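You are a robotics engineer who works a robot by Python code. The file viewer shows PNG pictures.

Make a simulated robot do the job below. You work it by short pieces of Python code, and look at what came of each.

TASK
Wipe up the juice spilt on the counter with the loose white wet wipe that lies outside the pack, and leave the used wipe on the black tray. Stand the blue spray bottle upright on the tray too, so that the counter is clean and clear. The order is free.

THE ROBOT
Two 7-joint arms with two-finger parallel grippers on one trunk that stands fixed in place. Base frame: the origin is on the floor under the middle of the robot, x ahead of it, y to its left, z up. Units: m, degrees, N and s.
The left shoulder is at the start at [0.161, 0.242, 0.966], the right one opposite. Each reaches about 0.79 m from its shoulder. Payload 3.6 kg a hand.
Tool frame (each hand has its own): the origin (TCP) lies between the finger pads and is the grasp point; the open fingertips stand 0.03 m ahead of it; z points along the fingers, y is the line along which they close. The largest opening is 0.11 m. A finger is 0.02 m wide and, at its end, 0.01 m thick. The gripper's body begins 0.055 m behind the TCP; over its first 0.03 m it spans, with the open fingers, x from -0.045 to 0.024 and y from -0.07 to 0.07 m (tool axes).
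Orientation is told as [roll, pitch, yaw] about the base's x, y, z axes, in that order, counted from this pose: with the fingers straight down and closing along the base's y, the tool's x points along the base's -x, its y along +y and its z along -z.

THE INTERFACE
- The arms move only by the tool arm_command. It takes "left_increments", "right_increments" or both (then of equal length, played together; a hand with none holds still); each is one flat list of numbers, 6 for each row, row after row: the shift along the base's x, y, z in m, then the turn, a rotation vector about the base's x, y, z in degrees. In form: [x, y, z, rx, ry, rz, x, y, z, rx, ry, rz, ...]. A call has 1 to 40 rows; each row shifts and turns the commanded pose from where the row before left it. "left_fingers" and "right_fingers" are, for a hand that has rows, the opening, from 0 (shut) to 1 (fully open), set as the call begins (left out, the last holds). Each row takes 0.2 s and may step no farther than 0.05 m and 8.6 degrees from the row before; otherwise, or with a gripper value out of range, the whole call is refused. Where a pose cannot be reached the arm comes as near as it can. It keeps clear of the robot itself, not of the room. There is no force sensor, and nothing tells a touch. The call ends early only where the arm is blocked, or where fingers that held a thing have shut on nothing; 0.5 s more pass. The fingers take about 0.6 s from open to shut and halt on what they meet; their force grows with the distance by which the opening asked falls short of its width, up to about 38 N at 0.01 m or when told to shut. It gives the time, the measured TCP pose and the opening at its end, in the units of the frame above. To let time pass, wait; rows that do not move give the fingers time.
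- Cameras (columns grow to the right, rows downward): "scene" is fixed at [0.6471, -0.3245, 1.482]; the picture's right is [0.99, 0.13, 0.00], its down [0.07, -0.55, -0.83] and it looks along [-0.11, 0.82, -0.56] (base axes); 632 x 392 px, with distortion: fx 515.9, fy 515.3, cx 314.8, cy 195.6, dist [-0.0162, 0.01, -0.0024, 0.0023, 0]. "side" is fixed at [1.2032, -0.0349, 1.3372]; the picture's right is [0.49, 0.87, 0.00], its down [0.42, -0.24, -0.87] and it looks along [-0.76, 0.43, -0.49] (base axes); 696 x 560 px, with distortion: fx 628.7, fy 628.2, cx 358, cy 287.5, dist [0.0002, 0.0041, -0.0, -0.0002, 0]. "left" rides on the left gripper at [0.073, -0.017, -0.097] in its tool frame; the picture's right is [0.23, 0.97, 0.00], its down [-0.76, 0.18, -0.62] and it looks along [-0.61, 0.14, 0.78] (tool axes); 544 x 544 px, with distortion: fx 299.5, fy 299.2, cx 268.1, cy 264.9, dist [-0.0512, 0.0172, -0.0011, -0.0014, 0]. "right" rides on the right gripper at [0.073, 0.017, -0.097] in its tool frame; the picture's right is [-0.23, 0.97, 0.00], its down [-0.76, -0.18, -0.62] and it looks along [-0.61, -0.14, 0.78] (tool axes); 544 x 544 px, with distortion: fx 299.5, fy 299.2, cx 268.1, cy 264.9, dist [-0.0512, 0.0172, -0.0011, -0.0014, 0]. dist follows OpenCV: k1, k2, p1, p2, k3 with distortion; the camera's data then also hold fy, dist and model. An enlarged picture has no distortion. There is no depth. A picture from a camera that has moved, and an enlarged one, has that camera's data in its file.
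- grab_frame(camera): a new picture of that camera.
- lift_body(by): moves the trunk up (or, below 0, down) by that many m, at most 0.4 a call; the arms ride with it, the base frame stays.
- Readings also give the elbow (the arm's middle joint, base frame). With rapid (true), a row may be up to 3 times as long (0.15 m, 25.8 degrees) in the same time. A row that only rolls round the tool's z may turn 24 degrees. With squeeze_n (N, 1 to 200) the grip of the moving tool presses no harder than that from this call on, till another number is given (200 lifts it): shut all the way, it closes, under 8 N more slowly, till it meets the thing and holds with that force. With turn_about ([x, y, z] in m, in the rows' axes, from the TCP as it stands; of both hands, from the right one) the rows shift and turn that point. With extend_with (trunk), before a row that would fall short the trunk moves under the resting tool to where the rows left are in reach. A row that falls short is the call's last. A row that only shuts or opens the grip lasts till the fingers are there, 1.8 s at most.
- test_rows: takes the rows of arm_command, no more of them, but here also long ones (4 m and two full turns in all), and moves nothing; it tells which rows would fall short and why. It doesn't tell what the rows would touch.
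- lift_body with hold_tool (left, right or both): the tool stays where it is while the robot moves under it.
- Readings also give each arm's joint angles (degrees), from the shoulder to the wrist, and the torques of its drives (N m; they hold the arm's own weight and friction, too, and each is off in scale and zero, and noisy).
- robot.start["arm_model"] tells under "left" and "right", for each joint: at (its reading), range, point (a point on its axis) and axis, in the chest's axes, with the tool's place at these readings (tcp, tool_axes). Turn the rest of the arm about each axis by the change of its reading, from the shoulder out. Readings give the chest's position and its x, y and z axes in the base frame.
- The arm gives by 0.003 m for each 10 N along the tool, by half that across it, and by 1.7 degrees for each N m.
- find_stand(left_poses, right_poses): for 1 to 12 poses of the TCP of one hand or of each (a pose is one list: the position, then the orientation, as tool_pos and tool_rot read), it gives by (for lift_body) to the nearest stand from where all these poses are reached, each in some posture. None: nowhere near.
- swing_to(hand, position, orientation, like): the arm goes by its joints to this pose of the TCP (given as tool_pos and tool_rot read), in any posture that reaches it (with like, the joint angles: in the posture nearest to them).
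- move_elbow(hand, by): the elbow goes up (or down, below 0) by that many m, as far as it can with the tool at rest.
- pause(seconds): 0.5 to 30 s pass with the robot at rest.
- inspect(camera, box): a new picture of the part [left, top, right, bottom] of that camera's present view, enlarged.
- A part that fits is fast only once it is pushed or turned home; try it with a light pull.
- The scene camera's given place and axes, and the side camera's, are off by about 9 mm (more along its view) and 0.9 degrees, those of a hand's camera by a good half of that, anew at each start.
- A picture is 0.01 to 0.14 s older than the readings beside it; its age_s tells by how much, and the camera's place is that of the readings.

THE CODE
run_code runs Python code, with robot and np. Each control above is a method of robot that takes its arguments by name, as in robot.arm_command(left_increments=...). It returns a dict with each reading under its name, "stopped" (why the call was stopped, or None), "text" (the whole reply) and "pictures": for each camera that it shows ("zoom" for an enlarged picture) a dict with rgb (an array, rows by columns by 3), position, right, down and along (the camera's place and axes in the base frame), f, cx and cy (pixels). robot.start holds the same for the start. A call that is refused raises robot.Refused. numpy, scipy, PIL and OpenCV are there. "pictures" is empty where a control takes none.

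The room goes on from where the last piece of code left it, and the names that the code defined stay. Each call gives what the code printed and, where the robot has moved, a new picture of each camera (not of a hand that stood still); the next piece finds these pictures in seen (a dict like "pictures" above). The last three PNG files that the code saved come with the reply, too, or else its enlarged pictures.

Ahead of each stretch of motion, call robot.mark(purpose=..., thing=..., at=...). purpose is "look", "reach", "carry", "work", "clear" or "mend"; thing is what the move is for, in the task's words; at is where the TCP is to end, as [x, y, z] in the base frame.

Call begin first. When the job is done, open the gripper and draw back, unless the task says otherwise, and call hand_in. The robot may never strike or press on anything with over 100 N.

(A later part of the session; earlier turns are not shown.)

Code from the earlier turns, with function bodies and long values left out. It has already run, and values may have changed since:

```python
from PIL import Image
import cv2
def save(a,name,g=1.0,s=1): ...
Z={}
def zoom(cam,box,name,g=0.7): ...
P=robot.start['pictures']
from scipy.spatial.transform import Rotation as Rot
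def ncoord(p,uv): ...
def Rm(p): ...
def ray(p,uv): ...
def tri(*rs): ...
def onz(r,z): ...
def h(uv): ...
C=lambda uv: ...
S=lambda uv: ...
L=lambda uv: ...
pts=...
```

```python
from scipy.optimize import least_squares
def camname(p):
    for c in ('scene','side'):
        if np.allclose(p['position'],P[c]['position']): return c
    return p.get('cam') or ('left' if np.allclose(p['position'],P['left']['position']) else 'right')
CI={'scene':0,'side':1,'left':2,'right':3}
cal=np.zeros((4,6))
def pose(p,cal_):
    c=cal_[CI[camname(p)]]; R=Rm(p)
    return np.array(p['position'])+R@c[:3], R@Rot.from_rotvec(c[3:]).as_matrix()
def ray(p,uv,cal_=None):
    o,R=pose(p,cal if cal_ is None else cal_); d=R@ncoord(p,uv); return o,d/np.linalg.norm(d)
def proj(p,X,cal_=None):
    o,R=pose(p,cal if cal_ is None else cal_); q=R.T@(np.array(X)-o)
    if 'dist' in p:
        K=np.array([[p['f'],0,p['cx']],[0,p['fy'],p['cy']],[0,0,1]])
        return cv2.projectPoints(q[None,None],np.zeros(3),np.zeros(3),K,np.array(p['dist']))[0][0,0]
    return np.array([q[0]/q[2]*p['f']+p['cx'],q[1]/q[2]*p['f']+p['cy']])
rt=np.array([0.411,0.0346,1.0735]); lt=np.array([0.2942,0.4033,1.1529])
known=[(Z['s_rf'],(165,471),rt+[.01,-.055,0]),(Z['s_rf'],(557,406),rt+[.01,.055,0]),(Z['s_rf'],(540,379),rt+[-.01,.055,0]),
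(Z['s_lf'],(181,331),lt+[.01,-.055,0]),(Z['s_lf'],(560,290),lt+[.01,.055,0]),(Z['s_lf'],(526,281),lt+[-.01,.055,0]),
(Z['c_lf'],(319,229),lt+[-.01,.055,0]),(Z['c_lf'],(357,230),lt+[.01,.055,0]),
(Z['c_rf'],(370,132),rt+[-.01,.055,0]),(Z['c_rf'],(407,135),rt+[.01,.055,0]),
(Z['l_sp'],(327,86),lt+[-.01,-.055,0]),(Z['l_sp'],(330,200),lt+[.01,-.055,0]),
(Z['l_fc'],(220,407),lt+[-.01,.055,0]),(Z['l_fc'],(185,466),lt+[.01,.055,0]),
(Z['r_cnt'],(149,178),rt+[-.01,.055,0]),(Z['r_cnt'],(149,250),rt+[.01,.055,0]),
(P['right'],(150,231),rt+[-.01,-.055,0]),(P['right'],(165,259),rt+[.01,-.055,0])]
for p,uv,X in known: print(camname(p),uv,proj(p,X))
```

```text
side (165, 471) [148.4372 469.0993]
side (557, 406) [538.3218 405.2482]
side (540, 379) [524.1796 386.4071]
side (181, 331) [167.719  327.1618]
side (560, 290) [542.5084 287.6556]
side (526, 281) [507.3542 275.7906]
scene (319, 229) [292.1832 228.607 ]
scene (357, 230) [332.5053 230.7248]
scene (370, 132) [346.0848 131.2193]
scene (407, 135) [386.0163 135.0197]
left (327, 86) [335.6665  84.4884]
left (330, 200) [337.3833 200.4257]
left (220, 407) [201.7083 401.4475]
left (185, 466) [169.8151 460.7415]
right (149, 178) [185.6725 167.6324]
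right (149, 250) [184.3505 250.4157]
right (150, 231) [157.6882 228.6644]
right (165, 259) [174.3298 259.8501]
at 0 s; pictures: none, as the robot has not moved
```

```python
free={
'wipe C':[(Z['c_w2'],(514,186)),(Z['s_w2'],(599,477))],
'wipe D':[(Z['c_w2'],(272,341)),(Z['s_w2'],(47,332))],
'nozzle':[(Z['c_bottle'],(259,85)),(Z['s_bottle'],(254,102))],
'cup corner':[C((1032,282)),S((437,137))],
'cup corner2':[C((1052,272)),S((479,138))],
'pack1':[(Z['c_tray'],(407,155)),(Z['s_tray'],(411,307)),(Z['l_tray'],(310,366))],
'pack2':[(Z['c_tray'],(455,109)),(Z['s_tray'],(549,307))],
'pack3':[(Z['c_tray'],(264,95)),(Z['s_tray'],(371,185)),(Z['l_tray'],(409,296))],
'lift':[(Z['c_tray'],(353,87)),(Z['s_tray'],(441,212)),(Z['l_tray'],(376,362))],
'cloth1':[(Z['c_tray'],(190,136)),(Z['s_tray'],(236,171)),(Z['l_tray'],(358,243))],
'cloth2':[(Z['c_tray'],(368,301)),(Z['s_tray'],(153,375)),(Z['l_tray'],(164,323)),(Z['r_cnt'],(405,319))],
}
oncnt={
'spill1':[(Z['c_wipe'],(207,308)),(Z['s_wipe'],(176,338))],
'spill2':[(Z['c_wipe'],(175,346)),(Z['s_wipe'],(96,332))],
'spill3':[(Z['c_wipe'],(79,323)),(Z['s_wipe'],(59,251)),(Z['l_sp'],(245,452))],
}
# counter frame: origin near front corner, a along front to far wall, b towards back wall
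def frame(g):
    x,y,z,yaw=g[:4]; b=np.array([np.cos(yaw),np.sin(yaw),0]); a=np.array([-np.sin(yaw),np.cos(yaw),0]); return np.array([x,y,z]),a,b
corn=[(Z['s_nc'],(231,274),(0,0)),(Z['r_cnt'],(71,428),(0,0)),(Z['c_fc'],(174,178),(1,0)),(Z['s_tray'],(150,22),(1,0)),(Z['l_fc'],(347,95),(1,0)),(Z['c_wipe'],(581,104),(0,1)),(Z['l_fc'],(424,497),(1,1))]
up=np.array([0,0,1.])
lines=[(Z['s_nc'],(381,0),(0,0),'a'),(Z['s_nc'],(696,372),(0,0),'b'),(Z['s_wipe'],(696,543),(0,0),'b'),(Z['c_wipe'],(252,388),(0,0),'b'),(Z['c_fc'],(550,37),(1,0),'b'),(Z['s_tray'],(408,47),(1,0),'b'),(Z['l_sp'],(226,364),(0,0),'a'),(Z['c_wipe'],(400,0),(0,1),'a'),(Z['c_wipe'],(470,388),(0,1),'z'),(Z['s_nc'],(260,561),(0,0),'z'),(Z['c_fc'],(216,388),(1,0),'z'),(Z['s_tray'],(695,515),(0,1),'a'),(Z['s_tray'],(630,170),(0,1),'a')]
def ang(p,uv,X,c):
    o,d=ray(p,uv,c); v=X-o; n=np.linalg.norm(v); return np.cross(d,v/n),n
def res(x):
    c=x[:24].reshape(4,6); g=x[24:30]; r=[]
    for i in range(4):
        s=1 if i<2 else .55
        r+=list(c[i,:3]/(s*np.array([.005,.005,.008])))+list(c[i,3:]/(s*np.radians(.55)))
    def add(p,uv,X,sa=.0008,sm=.0007):
        e,n=ang(p,uv,X,c); r.extend(e/np.hypot(np.hypot(sa,1.0/p['f']),sm/n))
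    for p,uv,X in known: add(p,uv,X)
    o,a,b=frame(g)
    for k,v in free.items():
        X,_=tri(*[ray(p,uv,c) for p,uv in v])
        for p,uv in v: add(p,uv,X)
    for k,v in oncnt.items():
        X=np.mean([onz(ray(p,uv,c),g[2]+.0005) for p,uv in v],0)
        for p,uv in v: add(p,uv,X)
    for p,uv,(i,j) in corn: add(p,uv,o+a*i*g[4]+b*j*g[5],sm=.0015)
    for p,uv,(i,j),dn in lines:
        X=o+a*i*g[4]+b*j*g[5]; D={'a':a,'b':b,'z':up}[dn]; oo,d=ray(p,uv,c); n=np.cross(d,D); n/=np.linalg.norm(n); r.append(n@(X-oo)/.002)
    return np.array(r)
x0=np.r_[np.zeros(24),0.76,0.1,0.84,np.radians(45),0.75,0.4]
sol=least_squares(res,x0,loss='soft_l1',x_scale=np.r_[np.ones(30)*.01])
cal=sol.x[:24].reshape(4,6); g=sol.x[24:]
print(cal[:,:3],np.degrees(cal[:,3:]),g,np.degrees(g[3]),sol.cost,len(sol.fun))
print(np.sqrt(np.diag(np.linalg.inv(sol.jac.T@sol.jac)))[24:])
print(np.round(res(sol.x),1))
O,A,B=frame(g)
def toc(X): X=np.array(X)-O; return np.array([X@A,X@B,X[2]])
def fromc(a,b,z=0): return O+a*A+b*B+z*up
for k,v in {**pts,**free,**oncnt}.items():
    X,e=tri(*[ray(*a) for a in v]); print(k,X,toc(X),e)
```

```text
[[-0.0026  0.0056  0.0089]
 [-0.0022  0.0009 -0.003 ]
 [-0.002  -0.0012  0.0072]
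 [ 0.0052 -0.0002 -0.005 ]] [[ 0.2546 -0.8648  0.6733]
 [ 0.0267 -0.1228  0.0146]
 [ 0.2901  0.0852  0.1116]
 [-0.06    0.3415 -0.1576]] [0.7414 0.0867 0.8273 0.7878 0.7596 0.415 ] 45.137166015249974 20.175573034651112 217
[0.0022 0.0014 0.0017 0.003  0.0025 0.0021]
[-0.5  1.1  1.1  0.5 -1.6  1.2 -0.4  0.2 -0.4  0.  -0.2  0.  -0.7 -0.4
  1.6  1.   0.3  0.4  1.9 -0.1 -1.1 -0.2  1.1 -0.5  0.3  0.2 -0.9 -0.2
  0.1  0.5 -0.4 -2.4  0.2  0.3  0.1 -1.1 -0.1 -0.   0.3  0.2  0.5  0.6
 -0.1  0.2  0.5 -0.2 -0.2 -0.3  0.1  0.7  0.7 -0.  -0.4 -0.4  0.2  0.5
 -0.1  0.1 -1.2  0.4 -0.5  0.5  0.1  0.1 -0.3 -0.2 -0.1  0.7  0.1  0.1
 -1.4 -0.3  0.1  0.8 -0.4  0.2 -0.5  0.4  0.  -0.   0.  -0.  -0.   0.
  0.   0.   0.  -0.  -0.   0.  -0.1 -0.   0.   0.1  0.  -0.  -0.2  0.
 -0.   0.1  0.2 -0.1  0.  -0.   0.  -0.  -0.   0.  -0.4  0.3  0.3  0.6
  0.  -0.6 -0.2 -0.1 -0.3 -0.1  0.  -0.   0.1  0.1 -0.   0.2 -0.  -0.
 -0.3 -0.1  0.3  0.2 -0.1  0.1  0.1 -0.1 -0.1 -0.2 -0.   0.2  0.2 -0.1
  0.1  0.6  0.1 -0.   0.4 -0.2 -0.8 -1.1  0.7 -0.5 -0.1 -0.5 -0.5  0.4
  0.4 -0.1 -0.2  0.  -0.2 -0.1  0.6  0.4  0.4 -0.2 -0.  -0.4  0.2  0.4
 -0.1 -0.1 -0.1  0.1  0.1 -0.  -0.5  0.1  0.  -0.  -0.5 -0.2  0.4  0.3
  0.4 -0.2  0.4  0.3  0.2 -1.6  0.1  0.4 -0.2 -0.5  0.   0.4  0.5 -0.1
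  0.2  0.1 -0.2 -0.  -0.1  0.9 -0.4  0.  -0.3  0.5  0.4 -0.3  0.1  0.7
  0.3  0.  -0.8  0.5 -0.3 -0.5  0.2]
counter far front [0.2043 0.6223 0.8265] [ 0.7586  0.0007 -0.0008] [0.0005 0.0002 0.0007]
wipe A [0.802  0.3032 0.8321] [0.1098 0.1962 0.0048] [0. 0.]
wipe B [0.8825 0.369  0.8349] [0.0991 0.2996 0.0076] [0.0001 0.0001]
wipe C [0.9223 0.3216 0.8335] [0.0375 0.294  0.0062] [0. 0.]
wipe D [0.8429 0.2552 0.8308] [0.0469 0.191  0.0035] [0. 0.]
spill1 [0.7963 0.204  0.8271] [ 0.0439  0.1218 -0.0003] [0.0004 0.0004]
spill2 [0.7776 0.1771 0.8278] [0.0382 0.0896 0.0004] [0.0001 0.0001]
nozzle [0.486  0.7692 1.0407] [0.6625 0.3035 0.2134] [0.0001 0.0001]
trigger [0.4981 0.782  0.9815] [0.663  0.3212 0.1542] [0.0002 0.0002]
collar [0.5227 0.8138 0.9984] [0.6679 0.361  0.171 ] [0. 0.]
cup corner [0.7585 0.1019 1.2582] [-0.0014  0.0228  0.4309] [0.0003 0.0003]
cup corner2 [0.7691 0.1133 1.2582] [-0.0009  0.0384  0.4309] [0. 0.]
pack1 [0.6965 0.5023 0.8415] [0.325  0.2629 0.0142] [0.0008 0.001  0.0005]
pack2 [0.7406 0.5748 0.8431] [0.3449 0.3454 0.0157] [0.0001 0.0001]
pack3 [0.5653 0.5807 0.8413] [0.4733 0.2259 0.0139] [0.0003 0.0006 0.0003]
lift [0.6473 0.5674 0.8655] [0.4058 0.2743 0.0382] [0.0002 0.0004 0.0003]
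cloth1 [0.5067 0.5044 0.846 ] [0.461  0.1304 0.0186] [0.0009 0.0011 0.0018]
cloth2 [0.6687 0.3267 0.8368] [0.2209 0.1188 0.0095] [0.0009 0.0006 0.0005 0.0008]
spill3 [0.7296 0.1842 0.8287] [0.0771 0.0607 0.0013] [0.0003 0.0001 0.0003]
at 0 s; pictures: none, as the robot has not moved
```

```python
def projN(p,X):
    o,R=pose(p,cal); q=(X-o)@R
    if 'dist' in p:
        K=np.array([[p['f'],0,p['cx']],[0,p['fy'],p['cy']],[0,0,1]])
        return cv2.projectPoints(q.reshape(-1,1,3),np.zeros(3),np.zeros(3),K,np.array(p['dist']))[0].reshape(X.shape[:-1]+(2,))
    return np.stack([q[...,0]/q[...,2]*p['f']+p['cx'],q[...,1]/q[...,2]*p['f']+p['cy']],-1)
def top(p,z,ar=(-.02,.78),br=(-.03,.44),s=1300,gam=.55,grid=.05):
    bb,aa=np.meshgrid(np.arange(br[0],br[1],1/s),np.arange(ar[1],ar[0],-1/s))
    X=O+aa[...,None]*A+bb[...,None]*B+z*up
    uv=projN(p,X).astype(np.float32)
    im=cv2.remap(p['rgb'],uv[...,0],uv[...,1],cv2.INTER_CUBIC)
    im=(255*(im/255.)**gam).astype(np.uint8).copy()
    ov=im.copy()
    if grid:
      for a in np.arange(np.ceil(ar[0]/grid),ar[1]/grid)*grid:
        y=int(round((ar[1]-a)*s)); cv2.line(ov,(0,y),(im.shape[1],y),(0,255,255),1); cv2.putText(im,'%.2f'%a,(0,y-2),0,.4,(255,255,0),1); cv2.putText(ov,'%.2f'%a,(0,y-2),0,.4,(255,255,0),1)
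      for b in np.arange(np.ceil(br[0]/grid),br[1]/grid)*grid:
        x=int(round((b-br[0])*s)); cv2.line(ov,(x,0),(x,im.shape[0]),(0,255,255),1); cv2.putText(im,'%.2f'%b,(x+2,10),0,.4,(255,255,0),1); cv2.putText(ov,'%.2f'%b,(x+2,10),0,.4,(255,255,0),1)
    return cv2.addWeighted(im,.75,ov,.25,0)
Image.fromarray(np.hstack([top(P['scene'],.003),top(P['side'],.003)])).save('top.png')
Image.fromarray(np.hstack([top(Z[k],.004,ar=(.14,.58),br=(-.03,.44),s=1200) for k in ('c_tray','s_tray','l_tray')])).save('top2.png')
```

```text
at 0 s; pictures: top.png, top2.png
```

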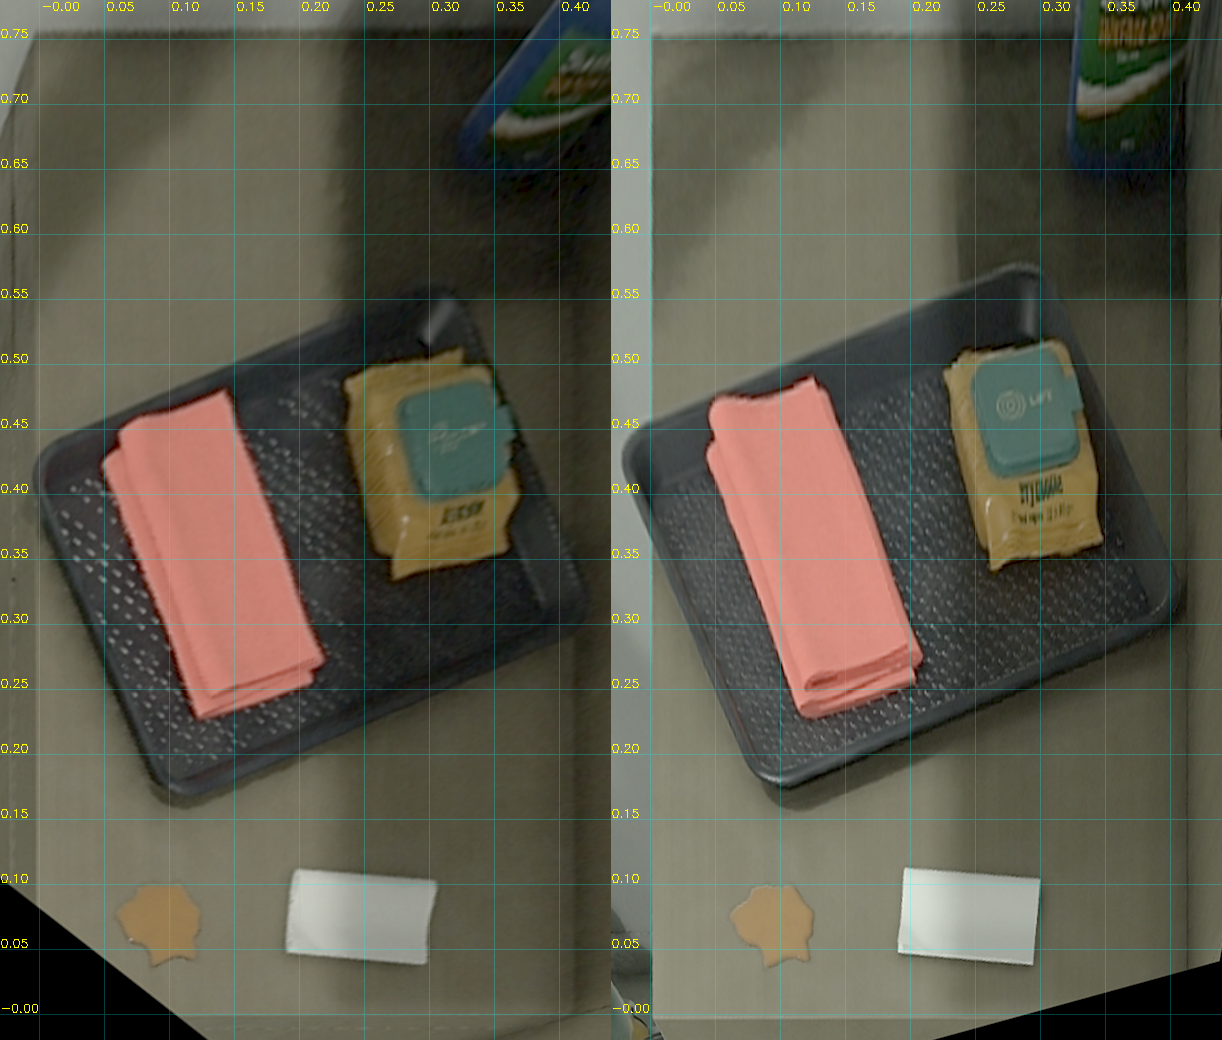

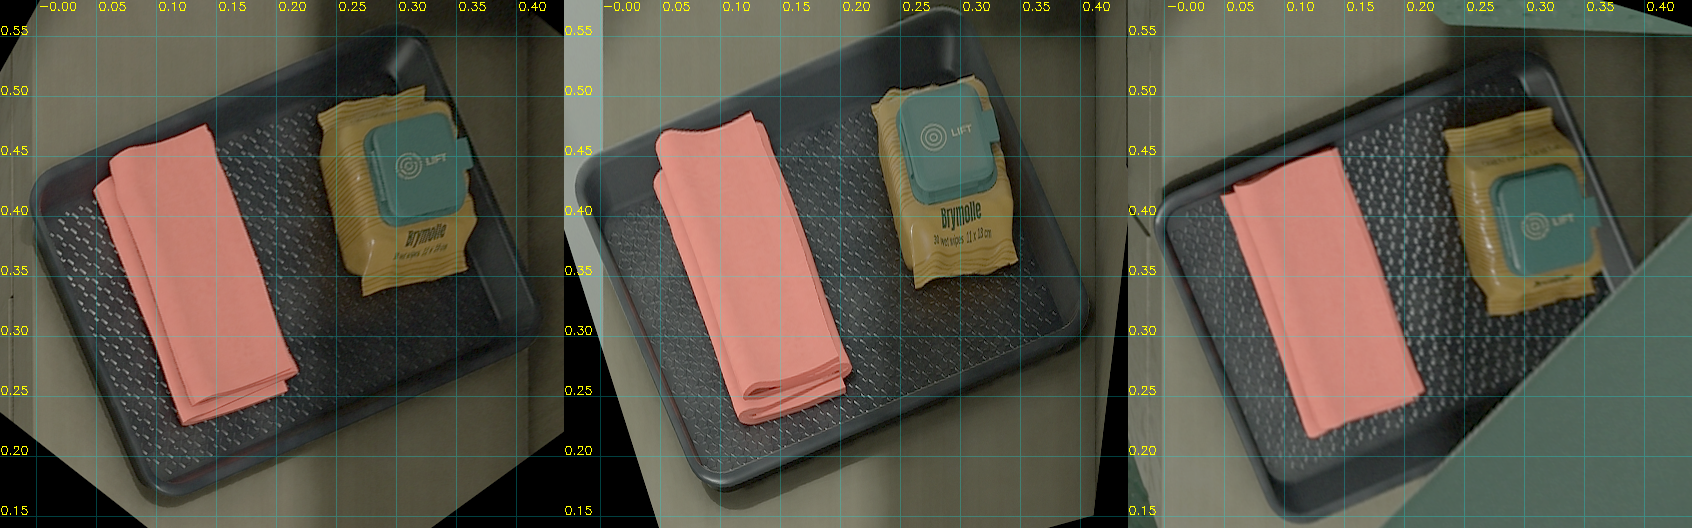

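```python
R0=np.diag([-1.,1,-1])
def rot2R(r): return Rot.from_euler('xyz',r,degrees=True).as_matrix()@R0
def R2rot(R): return Rot.from_matrix(R@R0.T).as_euler('xyz',degrees=True)
wc=fromc(.0735,.245,0)
print(wc)
for yaw in (40,20,0):
  for t in (0,10,15,20,30,40):
    try: r=robot.find_stand(left_poses=[list(wc+[0,0,.03])+[0,-t,yaw]]); print(yaw,t,r['text'])
    except Exception as e: print(yaw,t,e)
r=robot.test_rows(left_increments=[0.1,-0.1,-0.2,0,0,0, 0.46,0.0,-0.12,0,-15,0]); print(r)
```

```text
[0.8622 0.3122 0.8273]
40 0 by: None
40 10 by: None
40 15 by: None
40 20 by: None
40 30 by: None
40 40 by: None
20 0 by: None
20 10 by: None
20 15 by: None
20 20 by: None
20 30 by: None
20 40 by: None
0 0 by: None
0 10 by: None
0 15 by: None
0 20 by: None
0 30 by: None
0 40 by: None
{'stopped': None, 'text': 'left hand would fall short: row 1, 2 (row 1: the arm would meet the other arm; short by 0.197 m and 0.0 degrees; no clear posture reaches the last pose from here; with extend_with the robot looks for a place from which the rows are in reach)', 'left hand would fall short': 'row 1, 2 (row 1: the arm would meet the other arm; short by 0.197 m and 0.0 degrees; no clear posture reaches the last pose from here; with extend_with the robot looks for a place from which the rows are in reach)', 'pictures': {}}
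at 0 s; pictures: scene, side
```

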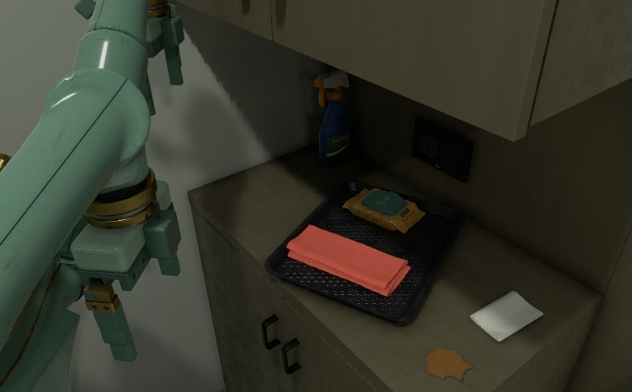

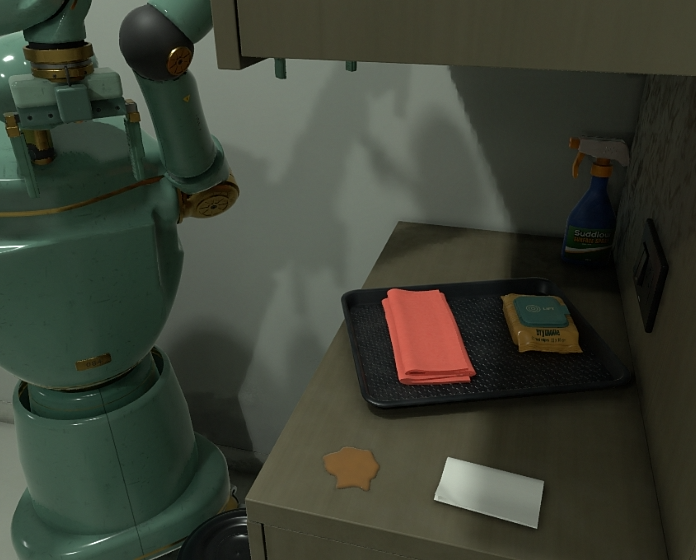

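```python
import time
def fs(pos,rot,hand='left'):
    r=robot.find_stand(**{hand+'_poses':[[float(v) for v in list(pos)+list(rot)]]}); return r['by']
t0=time.time()
for t in (0,20,40,50,60,70):
    print(t,[(x,fs([x,.312,.857],[0,-t,0])) for x in (.66,.7,.74,.78,.82,.86,.9)])
print(time.time()-t0)
```

```text
0 [(0.66, 0.0), (0.7, 0.0), (0.74, None), (0.78, None), (0.82, None), (0.86, None), (0.9, None)]
20 [(0.66, 0.0), (0.7, 0.0), (0.74, 0.0), (0.78, 0.0), (0.82, None), (0.86, None), (0.9, None)]
40 [(0.66, 0.0), (0.7, 0.0), (0.74, 0.0), (0.78, 0.0), (0.82, 0.0), (0.86, None), (0.9, None)]
50 [(0.66, 0.0), (0.7, 0.0), (0.74, 0.0), (0.78, 0.0), (0.82, 0.0), (0.86, 0.0), (0.9, None)]
60 [(0.66, 0.0), (0.7, 0.0), (0.74, 0.0), (0.78, 0.0), (0.82, 0.0), (0.86, 0.0), (0.9, None)]
70 [(0.66, 0.0), (0.7, 0.0), (0.74, 0.0), (0.78, 0.0), (0.82, 0.0), (0.86, 0.0), (0.9, 0.0)]
5.172021865844727
at 0 s; pictures: scene, side
```

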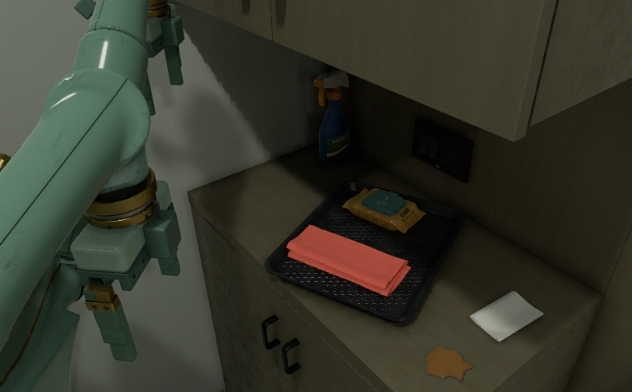

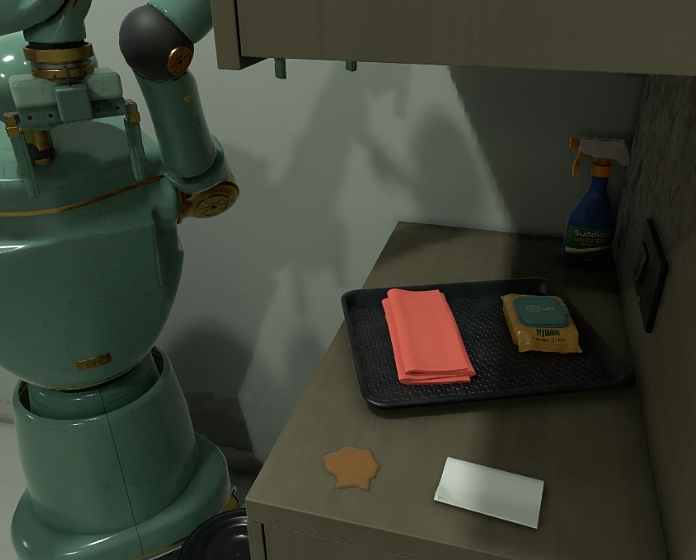

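```python
AM=robot.start['arm_model']
chest=[np.array(robot.start['chest position']),np.array(robot.start['chest axes']).T]
def fk(q,hand='left',ch=None):
    m=AM[hand]; cp,cR=ch or chest
    R=np.eye(3);t=np.zeros(3);pts=[];axs=[]
    for i in range(7):
        p=np.array(m['point'][i]);a=np.array(m['axis'][i]);a=a/np.linalg.norm(a)
        pts.append(cp+cR@(R@p+t));axs.append(cR@R@a)
        Ri=Rot.from_rotvec(a*np.radians(q[i]-m['at'][i])).as_matrix()
        t=R@(p-Ri@p)+t;R=R@Ri
    return cp+cR@(R@np.array(m['tcp'])+t), cR@R@np.array(m['tool_axes']).T, np.array(pts), np.array(axs)
q0=np.array(AM['left']['at'])
print(fk(q0)[:3])
for q4 in (2,10,15,20,25,30,35,40,50):
    q=q0.copy();q[3]=q4;_,_,p,_=fk(q);print(q4,np.linalg.norm(p[5]-p[1]))
for z in (.6,.75,.857,1.0):
  for t in (0,45):
    lo,hi=.6,1.0;b=None
    for i in range(8):
        m=(lo+hi)/2;r=fs([m,.242,z],[0,-t,0])
        if r is None: hi=m
        else: lo=m;b=r
    W=np.array([lo,.242,z])-.19*rot2R([0,-t,0])[:,2]
    print(z,t,lo,b,W,np.linalg.norm(W-[.161,.242,.966]))
```

```text
(array([0.2942, 0.4043, 1.1832]), array([[-1.    ,  0.0001,  0.    ],
       [ 0.0001,  1.    ,  0.    ],
       [-0.    ,  0.0001, -1.    ]]), array([[0.1607, 0.1746, 0.966 ],
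       [0.1607, 0.2426, 0.966 ],
       [0.2115, 0.2106, 1.0377],
       [0.3257, 0.161 , 1.2195],
       [0.3263, 0.2327, 1.2843],
       [0.2942, 0.4042, 1.3732],
       [0.2942, 0.4042, 1.3182]]))
2 0.600853816969518
10 0.602737601249389
15 0.6024260961729013
20 0.6009696205235597
25 0.5983709553092801
30 0.5946350670155975
35 0.5897690987337171
40 0.5837823573884051
50 0.5684944989188249
0.6 0 0.7046874999999999 0.0 [0.7047 0.242  0.79  ] 0.5714648700106157
0.6 45 0.8187500000000001 0.0 [0.6844 0.242  0.7344] 0.5723712492333131
0.75 0 0.7328125 0.0 [0.7328 0.242  0.94  ] 0.572403297646205
0.75 45 0.8609375 0.0 [0.7266 0.242  0.8844] 0.5714504084318163
0.857 0 0.7265625 0.0 [0.7266 0.242  1.047 ] 0.571333476532095
0.857 45 0.8671875 0.0 [0.7328 0.242  0.9914] 0.5723988414249426
1.0 0 0.6875 0.0 [0.6875 0.242  1.19  ] 0.5721697737560067
1.0 45 0.8421875000000001 0.0 [0.7078 0.242  1.1344] 0.5721649723423883
at 0 s; pictures: scene, side
```

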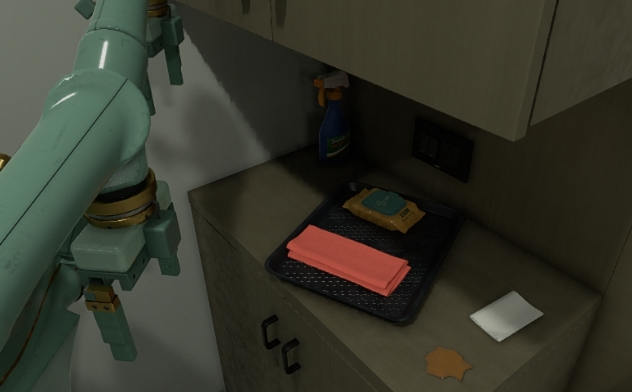

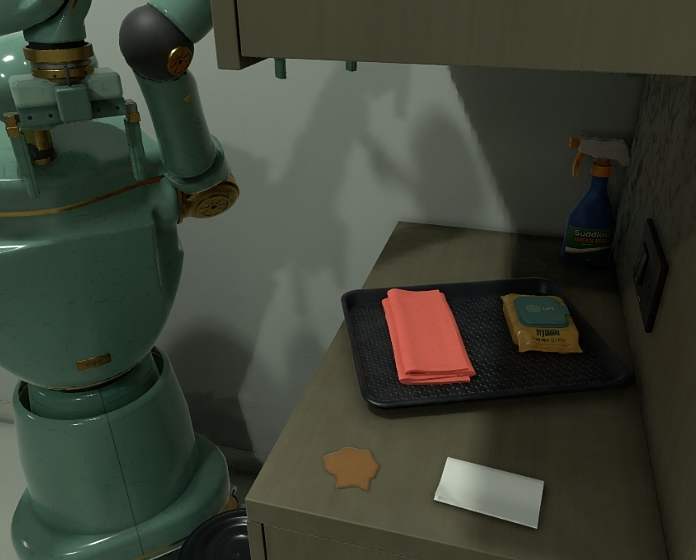

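```python
for z in (.24,.22,.2,.18,.16,.14,.12,.1):
    print(z,[(x,fs([x,.38,z],[0,0,0])) for x in (.1,.2,.3,.4)])
for z in (.3,.4,.5,1.1,1.2,1.3,1.4,1.5):
    lo,hi=.3,1.0;b=None
    for i in range(9):
        m=(lo+hi)/2;r=fs([m,.242,z],[0,0,0])
        if r is None: hi=m
        else: lo=m;b=r
    W=np.array([lo,.242,z+.19])
    print(z,lo,b,W,np.linalg.norm(W-[.161,.242,.966]))
```

```text
0.24 [(0.1, 0.0), (0.2, 0.0), (0.3, 0.0), (0.4, None)]
0.22 [(0.1, None), (0.2, None), (0.3, None), (0.4, None)]
0.2 [(0.1, None), (0.2, None), (0.3, None), (0.4, None)]
0.18 [(0.1, None), (0.2, None), (0.3, None), (0.4, None)]
0.16 [(0.1, None), (0.2, None), (0.3, None), (0.4, None)]
0.14 [(0.1, None), (0.2, None), (0.3, None), (0.4, None)]
0.12 [(0.1, None), (0.2, None), (0.3, None), (0.4, None)]
0.1 [(0.1, None), (0.2, None), (0.3, None), (0.4, None)]
0.3 0.4791015625 0.0 [0.4791 0.242  0.49  ] 0.5725072960800949
0.4 0.592578125 0.0 [0.5926 0.242  0.59  ] 0.5723946872381989
0.5 0.6623046874999999 0.0 [0.6623 0.242  0.69  ] 0.5722607707238655
1.1 0.6431640625 0.1 [0.6432 0.242  1.29  ] 0.5809115106162934
1.2 0.6089843749999999 0.3 [0.609 0.242 1.39 ] 0.6168192605975761
1.3 0.5953124999999999 0.5 [0.5953 0.242  1.49  ] 0.6805904404678704
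1.4 0.592578125 0.6 [0.5926 0.242  1.59  ] 0.7587065822691375
1.5 0.5802734374999999 0.6 [0.5803 0.242  1.69  ] 0.8366398361260754
at 0 s; pictures: scene, side
```

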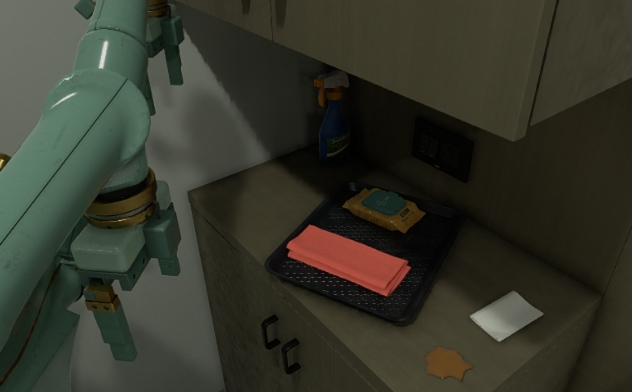

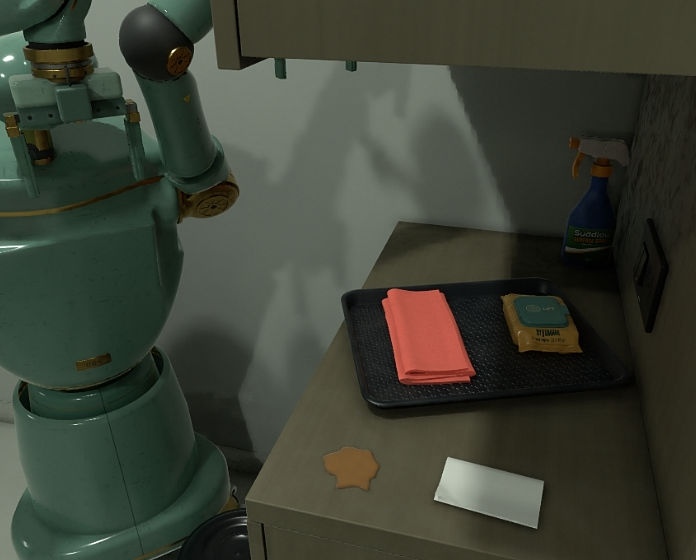

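```python
from scipy.interpolate import CubicSpline, PchipInterpolator
from scipy.spatial.transform import RotationSpline
def path(wps,v=.035,w=6.5,ease=True,n=None):
    """wps: list of (pos,R) incl. start; smooth path sampled to rows"""
    ps=np.array([p for p,_ in wps]); Rs=Rot.from_matrix(np.array([R for _,R in wps]))
    d=[max(np.linalg.norm(ps[i+1]-ps[i])/v,np.degrees((Rs[i+1]*Rs[i].inv()).magnitude())/w,1e-3) for i in range(len(ps)-1)]
    s=np.r_[0,np.cumsum(d)]
    fp=PchipInterpolator(s,ps); fr=PchipInterpolator(s,(Rs*Rs[0].inv()).as_rotvec())
    n=n or int(np.ceil(s[-1]+(1.6 if ease else 0)))
    while True:
        wt=np.ones(n)
        if ease and n>=3:
            wt[0]=.5;wt[-1]=.35
            if n>=5: wt[-2]=.7;wt[1]=.85
        u=np.r_[0,np.cumsum(wt)]/wt.sum()*s[-1]
        Pp=fp(u);RR=Rot.from_rotvec(fr(u))*Rs[0]
        rows=np.hstack([np.diff(Pp,axis=0),np.degrees((RR[1:]*RR[:-1].inv()).as_rotvec())])
        if np.linalg.norm(rows[:,:3],axis=1).max()<.049 and np.linalg.norm(rows[:,3:],axis=1).max()<8.5: break
        n+=1
    return rows,Pp,RR.as_matrix()
def fl(rows): return [float(x) for x in np.array(rows).ravel()]
def test(rows,rr=None):
    kw={'left_increments':fl(rows)}
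    if rr is not None: kw['right_increments']=fl(rr)
    return robot.test_rows(**kw)['text']
cur=(np.array(robot.start['left_tool_pos']),rot2R(robot.start['left_tool_rot']))
for tgt,rot in [((.45,.33,1.03),(0,-15,20)),((.5,.33,1.03),(0,-25,30)),((.4,.36,1.03),(0,-15,30)),((.294,.403,1.0),(0,0,0)),((.36,.45,1.03),(0,-25,39)),((.45,.38,1.03),(0,-30,39)),((.56,.3,1.03),(0,-30,39))]:
    rows,Pp,RR=path([cur,(np.array(tgt),rot2R(rot))])
    W=Pp[-1]-.19*RR[-1][:,2]
    print(tgt,len(rows),toc(W),np.linalg.norm(W-[.161,.242,.966]),test(rows))
```

```text
(0.45, 0.33, 1.03) 9 [ 0.3991 -0.0777  0.3862] 0.3539531079648914 left hand would fall short: row 3, 4, 5, 6, 7, 8, 9 (row 3: the arm would meet the other arm; short by 0.021 m and 2.0 degrees; another posture of the arm reaches the last pose; with extend_with the robot looks for a place from which the rows are in reach)
(0.5, 0.33, 1.03) 10 [ 0.3637 -0.0754  0.3749] 0.36150843179952186 left hand would fall short: row 3, 4, 5, 6, 7, 8, 9, 10 (row 3: the arm would meet the other arm; short by 0.02 m and 3.0 degrees; another posture of the arm reaches the last pose; with extend_with the robot looks for a place from which the rows are in reach)
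(0.4, 0.36, 1.03) 8 [ 0.4477 -0.0946  0.3862] 0.329503940808871 left hand would fall short: row 3, 4, 5, 6, 7, 8 (row 3: the arm would meet the other arm; short by 0.017 m and 3.0 degrees; another posture of the arm reaches the last pose; with extend_with the robot looks for a place from which the rows are in reach)
(0.294, 0.403, 1.0) 7 [ 0.5403 -0.0914  0.3627] 0.306244999959183 every row is in reach
(0.36, 0.45, 1.03) 9 [ 0.5352 -0.0914  0.3749] 0.31503080798782246 every row is in reach
(0.45, 0.38, 1.03) 10 [ 0.4236 -0.0922  0.3672] 0.3234947795917401 left hand would fall short: row 3, 4, 5, 6, 7, 8, 9, 10 (row 3: the arm would meet the other arm; short by 0.004 m and 1.0 degrees; another posture of the arm reaches the last pose; with extend_with the robot looks for a place from which the rows are in reach)
(0.56, 0.3, 1.03) 11 [ 0.2892 -0.0713  0.3672] 0.3974571571535923 left hand would fall short: row 3, 4, 5, 6, 7, 8, 9, 10, 11 (row 3: the arm would meet the other arm; short by 0.026 m and 4.0 degrees; another posture of the arm reaches the last pose; with extend_with the robot looks for a place from which the rows are in reach)
at 0 s; pictures: scene, side
```

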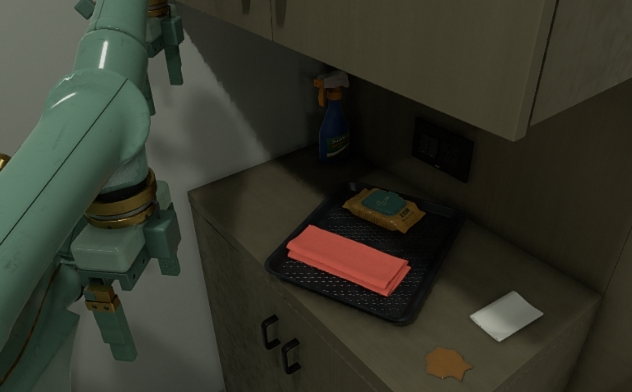

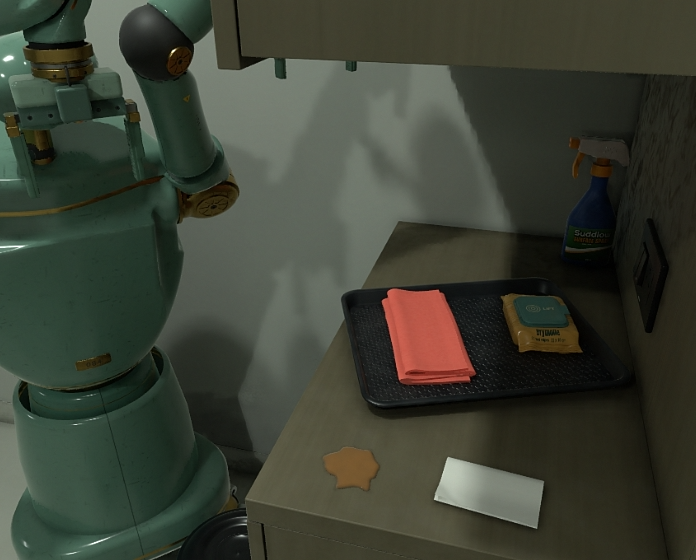

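```python
rng=np.array(AM['left']['range'])
def swivel(p):
    S_,E,W=p[1],p[3],p[5]; n=(W-S_)/np.linalg.norm(W-S_); u=up-n*(n@up); u/=np.linalg.norm(u); l=np.cross(u,n); e=E-S_
    return np.degrees(np.arctan2(e@l,e@u))  # 0 = up, + = to the left
def ik(pos,R,sw,qi,ch=None):
    def f(q):
        p,Rq,pts,_=fk(q,ch=ch)
        return np.r_[(p-pos)*1000,np.degrees(Rot.from_matrix(Rq@R.T).as_rotvec())*3,((swivel(pts)-sw)*.3 if sw is not None else 0),(q-qi)*(.001 if sw is not None else .01)]
    s=least_squares(f,np.clip(qi,rng[:,0]+.1,rng[:,1]-.1),bounds=(rng[:,0],rng[:,1]))
    return s.x,np.linalg.norm(s.fun[:6])
print('swivel now',swivel(fk(q0)[2]))
th=np.radians(30); low=[np.array([.19,.001,.888]),Rot.from_euler('y',th).as_matrix()]
def tool(tilt,yaw): return rot2R([0,-tilt,yaw])
keys={'stage':(np.array([.60,.30,1.03]),tool(30,39),chest),
'wipe':(wc+[0,0,.008]-.03*tool(30,39)[:,2],tool(30,39),low),
'spill':(fromc(.07,.05,.035),tool(30,39),low),
'drop':(fromc(.29,.27,.04),tool(30,60),low),
'bottle':(fromc(.668,.355,.065),tool(60,48),low),
'place':(fromc(.42,.19,.065),tool(60,45),low),
'place2':(fromc(.42,.19,.065),tool(60,-24),low)}
for k,(p,R,ch) in keys.items():
    print(k,p,np.linalg.norm(p-.19*R[:,2]-fk(q0,ch=ch)[2][1]))
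    qi=q0.copy()
    for sw in (-30,0,30,60,90):
        q,e=ik(p,R,sw,qi,ch);qi=q; pts_=fk(q,ch=ch)[2]
        print('  ',sw,np.round(q),round(e,1),'elbow',pts_[3],toc(pts_[3]))
```

```text
swivel now -66.35062700186393
stage [0.6  0.3  1.03] 0.4311084479068725
   -30 [101. -23.  24.  99.  37. 164.  91.] 30.2 elbow [0.4515 0.1315 0.9309] [ 0.2371 -0.1728  0.1036]
   0 [102. -23.  24.  99.  37. 164.  91.] 30.4 elbow [0.4518 0.1316 0.9323] [ 0.237  -0.1725  0.105 ]
   30 [102. -23.  25.  99.  37. 164.  90.] 30.6 elbow [0.452  0.1318 0.9337] [ 0.237  -0.1722  0.1064]
   60 [102. -23.  25.  99.  37. 164.  90.] 30.8 elbow [0.4522 0.132  0.9352] [ 0.237  -0.1719  0.1078]
   90 [102. -23.  25.  99.  37. 164.  90.] 31.1 elbow [0.4524 0.1322 0.9367] [ 0.2369 -0.1716  0.1094]
wipe [0.8505 0.3028 0.8613] 0.5887553888013859
   -30 [139. -19. 103.  42.  42.  83. 172.] 7.8 elbow [0.4966 0.1686 0.9716] [ 0.2313 -0.1147  0.1443]
   0 [141. -19. 108.  43.  39.  80. 172.] 10.8 elbow [0.4939 0.1682 0.9793] [ 0.233  -0.1168  0.1519]
   30 [143. -19. 113.  44.  36.  78. 172.] 13.5 elbow [0.4917 0.1689 0.986 ] [ 0.2351 -0.1179  0.1586]
   60 [144. -18. 117.  45.  34.  76. 172.] 16.0 elbow [0.4897 0.1704 0.992 ] [ 0.2375 -0.1183  0.1647]
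   90 [146. -18. 120.  46.  32.  75. 172.] 18.5 elbow [0.4879 0.1723 0.9974] [ 0.2401 -0.1181  0.1701]
spill [0.7271 0.1715 0.8623] 0.48846024065732147
   -30 [ 95. -23.   4.  84.  60. 164. 128.] 18.2 elbow [0.4806 0.1224 0.7852] [ 0.2101 -0.1587 -0.0421]
   0 [ 95. -23.   4.  84.  60. 164. 128.] 18.3 elbow [0.4807 0.1225 0.7855] [ 0.21   -0.1585 -0.0418]
   30 [ 96. -23.   4.  84.  60. 164. 128.] 18.5 elbow [0.4809 0.1226 0.7859] [ 0.21   -0.1584 -0.0414]
   60 [ 96. -23.   4.  84.  60. 164. 127.] 18.6 elbow [0.4811 0.1227 0.7862] [ 0.2099 -0.1582 -0.0411]
   90 [ 96. -23.   5.  84.  61. 164. 127.] 18.8 elbow [0.4812 0.1228 0.7866] [ 0.2099 -0.158  -0.0407]
drop [0.7264 0.4826 0.8673] 0.5209342432765598
   -30 [152. -14. 114.  72.  33.  67. 172.] 2.4 elbow [0.4752 0.1946 1.0327] [ 0.2648 -0.1113  0.2053]
   0 [153. -13. 116.  72.  32.  66. 172.] 4.6 elbow [0.4728 0.1969 1.0375] [ 0.2681 -0.1114  0.2102]
   30 [154. -13. 117.  73.  31.  65. 172.] 6.7 elbow [0.4704 0.1993 1.0421] [ 0.2715 -0.1114  0.2148]
   60 [155. -12. 119.  73.  30.  64. 172.] 8.8 elbow [0.468  0.2017 1.0465] [ 0.275  -0.1113  0.2192]
   90 [156. -12. 120.  74.  30.  63. 172.] 10.9 elbow [0.4656 0.2043 1.0507] [ 0.2785 -0.1112  0.2234]
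bottle [0.5184 0.8095 0.8923] 0.500211142648803
   -30 [170.  28. 106.  79.  93.  42.  81.] 0.0 elbow [0.3818 0.4127 1.0749] [ 0.4848 -0.0226  0.2476]
   0 [170.  28. 106.  79.  93.  42.  81.] 0.5 elbow [0.3818 0.4128 1.0748] [ 0.485  -0.0225  0.2475]
   30 [170.  28. 106.  79.  93.  42.  81.] 1.0 elbow [0.3818 0.413  1.0747] [ 0.4851 -0.0224  0.2474]
   60 [170.  28. 106.  79.  93.  42.  81.] 1.4 elbow [0.3817 0.4132 1.0746] [ 0.4853 -0.0223  0.2472]
   90 [170.  28. 106.  79.  93.  42.  81.] 1.9 elbow [0.3817 0.4134 1.0744] [ 0.4854 -0.0222  0.2471]
place [0.5778 0.5176 0.8923] 0.31926128541494103
   -30 [118. -23.  64. 127.  99.  95.  95.] 5.3 elbow [0.5044 0.1448 0.8786] [ 0.209  -0.126   0.0513]
   0 [119. -23.  66. 127.  99.  94.  94.] 7.8 elbow [0.5043 0.1452 0.8873] [ 0.2093 -0.1258  0.06  ]
   30 [122. -23.  68. 126.  98.  93.  93.] 10.8 elbow [0.5039 0.1456 0.8987] [ 0.2099 -0.1258  0.0714]
   60 [126. -23.  72. 126.  99.  91.  90.] 15.6 elbow [0.502  0.1462 0.9191] [ 0.2117 -0.1267  0.0918]
   90 [170. -23. 117. 127. 117.  40.  75.] 4.4 elbow [0.4079 0.1446 1.0978] [ 0.2772 -0.1942  0.2704]
place2 [0.5778 0.5176 0.8923] 0.42134741677043935
   -30 [170.   9. 108. 103.  55. 115.  15.] 0.1 elbow [0.4085 0.3209 1.105 ] [ 0.4012 -0.0689  0.2777]
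   0 [170.  10. 108. 102.  55. 115.  15.] 0.6 elbow [0.4084 0.3215 1.1049] [ 0.4017 -0.0685  0.2776]
   30 [170.  10. 108. 102.  55. 115.  15.] 1.0 elbow [0.4084 0.3221 1.1047] [ 0.4021 -0.0681  0.2774]
   60 [170.  10. 109. 102.  55. 115.  15.] 1.5 elbow [0.4083 0.3227 1.1046] [ 0.4026 -0.0678  0.2773]
   90 [170.  10. 109. 102.  55. 115.  15.] 2.0 elbow [0.4082 0.3233 1.1045] [ 0.4031 -0.0674  0.2771]
at 0 s; pictures: none, as the robot has not moved
```

```python
m=AM['left']; AX=np.array(m['axis']);AX/=np.linalg.norm(AX,axis=1)[:,None]; PT=np.array(m['point']); AT=np.array(m['at']); TA=np.array(m['tool_axes']).T; TC=np.array(m['tcp'])
KS=[np.array([[0,-a[2],a[1]],[a[2],0,-a[0]],[-a[1],a[0],0]]) for a in AX]; K2=[k@k for k in KS]; I3=np.eye(3)
def fkl(q,ch=None):
    cp,cR=ch or chest; R=cR.copy();t=cp.copy();pts=np.zeros((7,3));axs=np.zeros((7,3)); d=np.radians(q-AT)
    for i in range(7):
        pts[i]=R@PT[i]+t;axs[i]=R@AX[i]
        Ri=I3+np.sin(d[i])*KS[i]+(1-np.cos(d[i]))*K2[i]
        t=R@(PT[i]-Ri@PT[i])+t;R=R@Ri
    return R@TC+t,R@TA,pts,axs
def ik2(pos,R,sw,qi,ch=None,it=60):
    q=np.array(qi,float)
    for k in range(it):
        p,Rq,pts,axs=fkl(q,ch)
        e=np.r_[pos-p,.3*Rot.from_matrix(R@Rq.T).as_rotvec()]
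        J=np.vstack([np.cross(axs,p-pts).T,.3*axs.T])
        if sw is not None:
            s0=swivel(pts); js=np.zeros(7)
            for i in range(4):
                qq=q.copy();qq[i]+=.01; js[i]=((swivel(fkl(qq,ch)[2])-s0+180)%360-180)/.01
            J=np.vstack([J,.1*js]); e=np.r_[e,.1*np.radians((sw-s0+180)%360-180)]
        if np.linalg.norm(e)<1e-5: break
        dq=np.degrees(J.T@np.linalg.solve(J@J.T+1e-6*np.eye(len(e)),e)); q+=dq*min(1,20/np.abs(dq).max())
    return (q+180)%360-180,np.linalg.norm(e)
rs=np.random.RandomState(0)
def allik(p,R,sw,ch,n=14):
    out=[]
    for i in range(n):
        q,e=ik2(p,R,sw,rs.uniform(rng[:,0],rng[:,1])*.8,ch,35)
        if e<1e-4 and np.all(q>rng[:,0]) and np.all(q<rng[:,1]) and not any(np.abs(q-o).max()<1 for o in out): out.append(q)
    return sorted(out,key=lambda q:q[5])
for k,(p,R,ch) in keys.items():
    print(k)
    for sw in (-45,-90,-135,180,135,90,60,40):
        s=allik(p,R,sw,ch)
        if s: print('  ',sw,[np.round(q).astype(int).tolist() for q in s],toc(fkl(s[0],ch)[2][3]).round(3))
```

```text
stage
   90 [[-35, 133, 90, 100, 139, -141, 140], [145, 47, -90, 100, 139, -141, 140], [145, 47, -90, 100, -150, 141, -149], [-35, 133, 90, 100, -150, 141, -149]] [ 0.528 -0.011  0.262]
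   60 [[-6, 141, 50, 100, 135, -104, 116], [-6, 141, 50, 100, -110, 104, -128]] [ 0.548 -0.07   0.351]
wipe
   -45 [[147, -12, 136, 36, -130, -76, 50]] [ 0.255 -0.097  0.172]
   -90 [[134, -17, 90, 36, -78, -90, 46]] [ 0.233 -0.103  0.128]
   -135 [[122, -12, 44, 36, -27, -109, 56], [122, -12, 44, 36, 83, 109, 167]] [ 0.239 -0.081  0.084]
   180 [[117, 0, 0, 36, 24, -122, 74], [117, 0, 0, 36, 119, 122, 170]] [ 0.267 -0.046  0.066]
   135 [[122, 12, -44, 36, 68, -121, 88]] [ 0.303 -0.017  0.084]
   90 [[134, 17, -90, 36, 103, -105, 89], [134, 17, -90, 36, -144, 105, -158]] [ 0.324 -0.012  0.128]
   60 [[143, 15, -121, 36, -110, 93, -151]] [ 0.324 -0.023  0.159]
   40 [[148, 11, -141, 36, 142, -85, 79], [148, 11, -141, 36, -87, 85, -150]] [ 0.317 -0.037  0.176]
spill
   90 [[135, 24, -85, 83, 122, -135, 142], [135, 24, -85, 83, -159, 135, -138]] [0.356 0.006 0.13 ]
   60 [[155, 21, -116, 83, 126, -104, 127], [155, 21, -116, 83, -119, 104, -118]] [ 0.369 -0.027  0.214]
   40 [[166, 13, -134, 83, 134, -86, 117], [166, 13, -134, 83, -96, 86, -113]] [ 0.362 -0.069  0.259]
drop
   -45 [[159, -9, 128, 72, -131, -60, 36]] [ 0.29  -0.109  0.234]
   -90 [[135, -16, 84, 72, -77, -88, 29], [135, -16, 84, 72, 52, 87, 157]] [ 0.236 -0.1    0.132]
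   -135 [[112, -5, 42, 72, -22, -125, 50], [112, -5, 42, 72, 70, 125, 142]] [ 0.262 -0.052  0.03 ]
   135 [[109, 42, -36, 72, 101, -162, 129], [109, 42, -36, 72, 137, 162, 164]] [0.453 0.044 0.03 ]
   90 [[-37, 128, 81, 72, 111, -120, 115], [143, 52, -99, 72, 111, -120, 115], [143, 52, -99, 72, -150, 120, -146], [-37, 128, 81, 72, -150, 120, -146]] [0.507 0.036 0.132]
   60 [[-15, 137, 40, 72, 123, -94, 105], [165, 43, -140, 72, 123, -94, 105], [165, 43, -140, 72, -114, 94, -131], [-15, 137, 40, 72, -114, 94, -131]] [0.499 0.007 0.204]
   40 [[-8, 146, 19, 72, -91, 79, -128]] [ 0.474 -0.019  0.243]
bottle
   -45 [[161, 26, 100, 79, -56, -52, -70], [161, 26, 100, 79, 97, 52, 82]] [ 0.459 -0.008  0.225]
   -90 [[131, 27, 77, 79, -22, -82, -42], [131, 27, 77, 79, 111, 82, 91]] [0.422 0.034 0.109]
   -135 [[102, 38, 57, 79, 15, -102, -8], [102, 38, 57, 79, 131, 102, 108]] [ 0.477  0.041 -0.007]
   180 [[71, 55, 43, 79, 47, -103, 22], [71, 55, 43, 79, 163, 103, 138]] [ 0.592  0.009 -0.055]
   135 [[22, 75, 53, 79, 68, -84, 40], [22, 75, 53, 79, -160, 84, 172]] [ 0.7   -0.042 -0.007]
   90 [[84, 107, -48, 79, 83, -53, 49]] [ 0.737 -0.084  0.109]
   60 [[52, 121, -42, 79, 93, -31, 50], [52, 121, -42, 79, -103, 31, -146]] [ 0.709 -0.093  0.191]
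   40 [[37, 129, -46, 79, 107, -16, 43], [37, 129, -46, 79, -81, 16, -144]] [ 0.671 -0.089  0.234]
place
   -135 [[96, -9, 43, 127, -2, -120, 3], [96, -9, 43, 127, 96, 120, 101]] [ 0.26  -0.081 -0.056]
   180 [[75, 24, 22, 127, 59, -162, 73], [75, 24, 22, 127, 95, 162, 108]] [ 0.43  -0.015 -0.126]
   135 [[62, 62, 8, 127, 86, -148, 106], [62, 62, 8, 127, 145, 148, 166]] [ 0.611  0.001 -0.056]
   90 [[48, 100, -1, 127, 82, -105, 113], [48, 100, -1, 127, -164, 105, -134]] [ 0.698 -0.042  0.113]
   60 [[42, 126, -10, 127, 78, -76, 118]] [ 0.675 -0.092  0.233]
   40 [[36, 143, -16, 127, 73, -57, 124], [36, 143, -16, 127, -137, 57, -87]] [ 0.625 -0.127  0.297]
place2
   -45 [[164, 8, 103, 103, -37, -126, -81], [164, 8, 103, 103, 54, 126, 10]] [ 0.378 -0.058  0.257]
   180 [[69, 44, 41, 103, 135, -153, 41]] [ 0.546  0.003 -0.098]
   135 [[26, 70, 48, 103, 127, -94, 9], [26, 70, 48, 103, -110, 94, 132]] [ 0.692 -0.045 -0.037]
   90 [[89, 109, -49, 103, 149, -54, -23], [89, 109, -49, 103, -60, 54, 128]] [ 0.745 -0.096  0.11 ]
   60 [[55, 126, -39, 103, -13, 42, 98]] [ 0.711 -0.117  0.214]
   40 [[41, 138, -41, 103, -138, -47, -84]] [ 0.661 -0.122  0.269]
at 0 s; pictures: none, as the robot has not moved
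```

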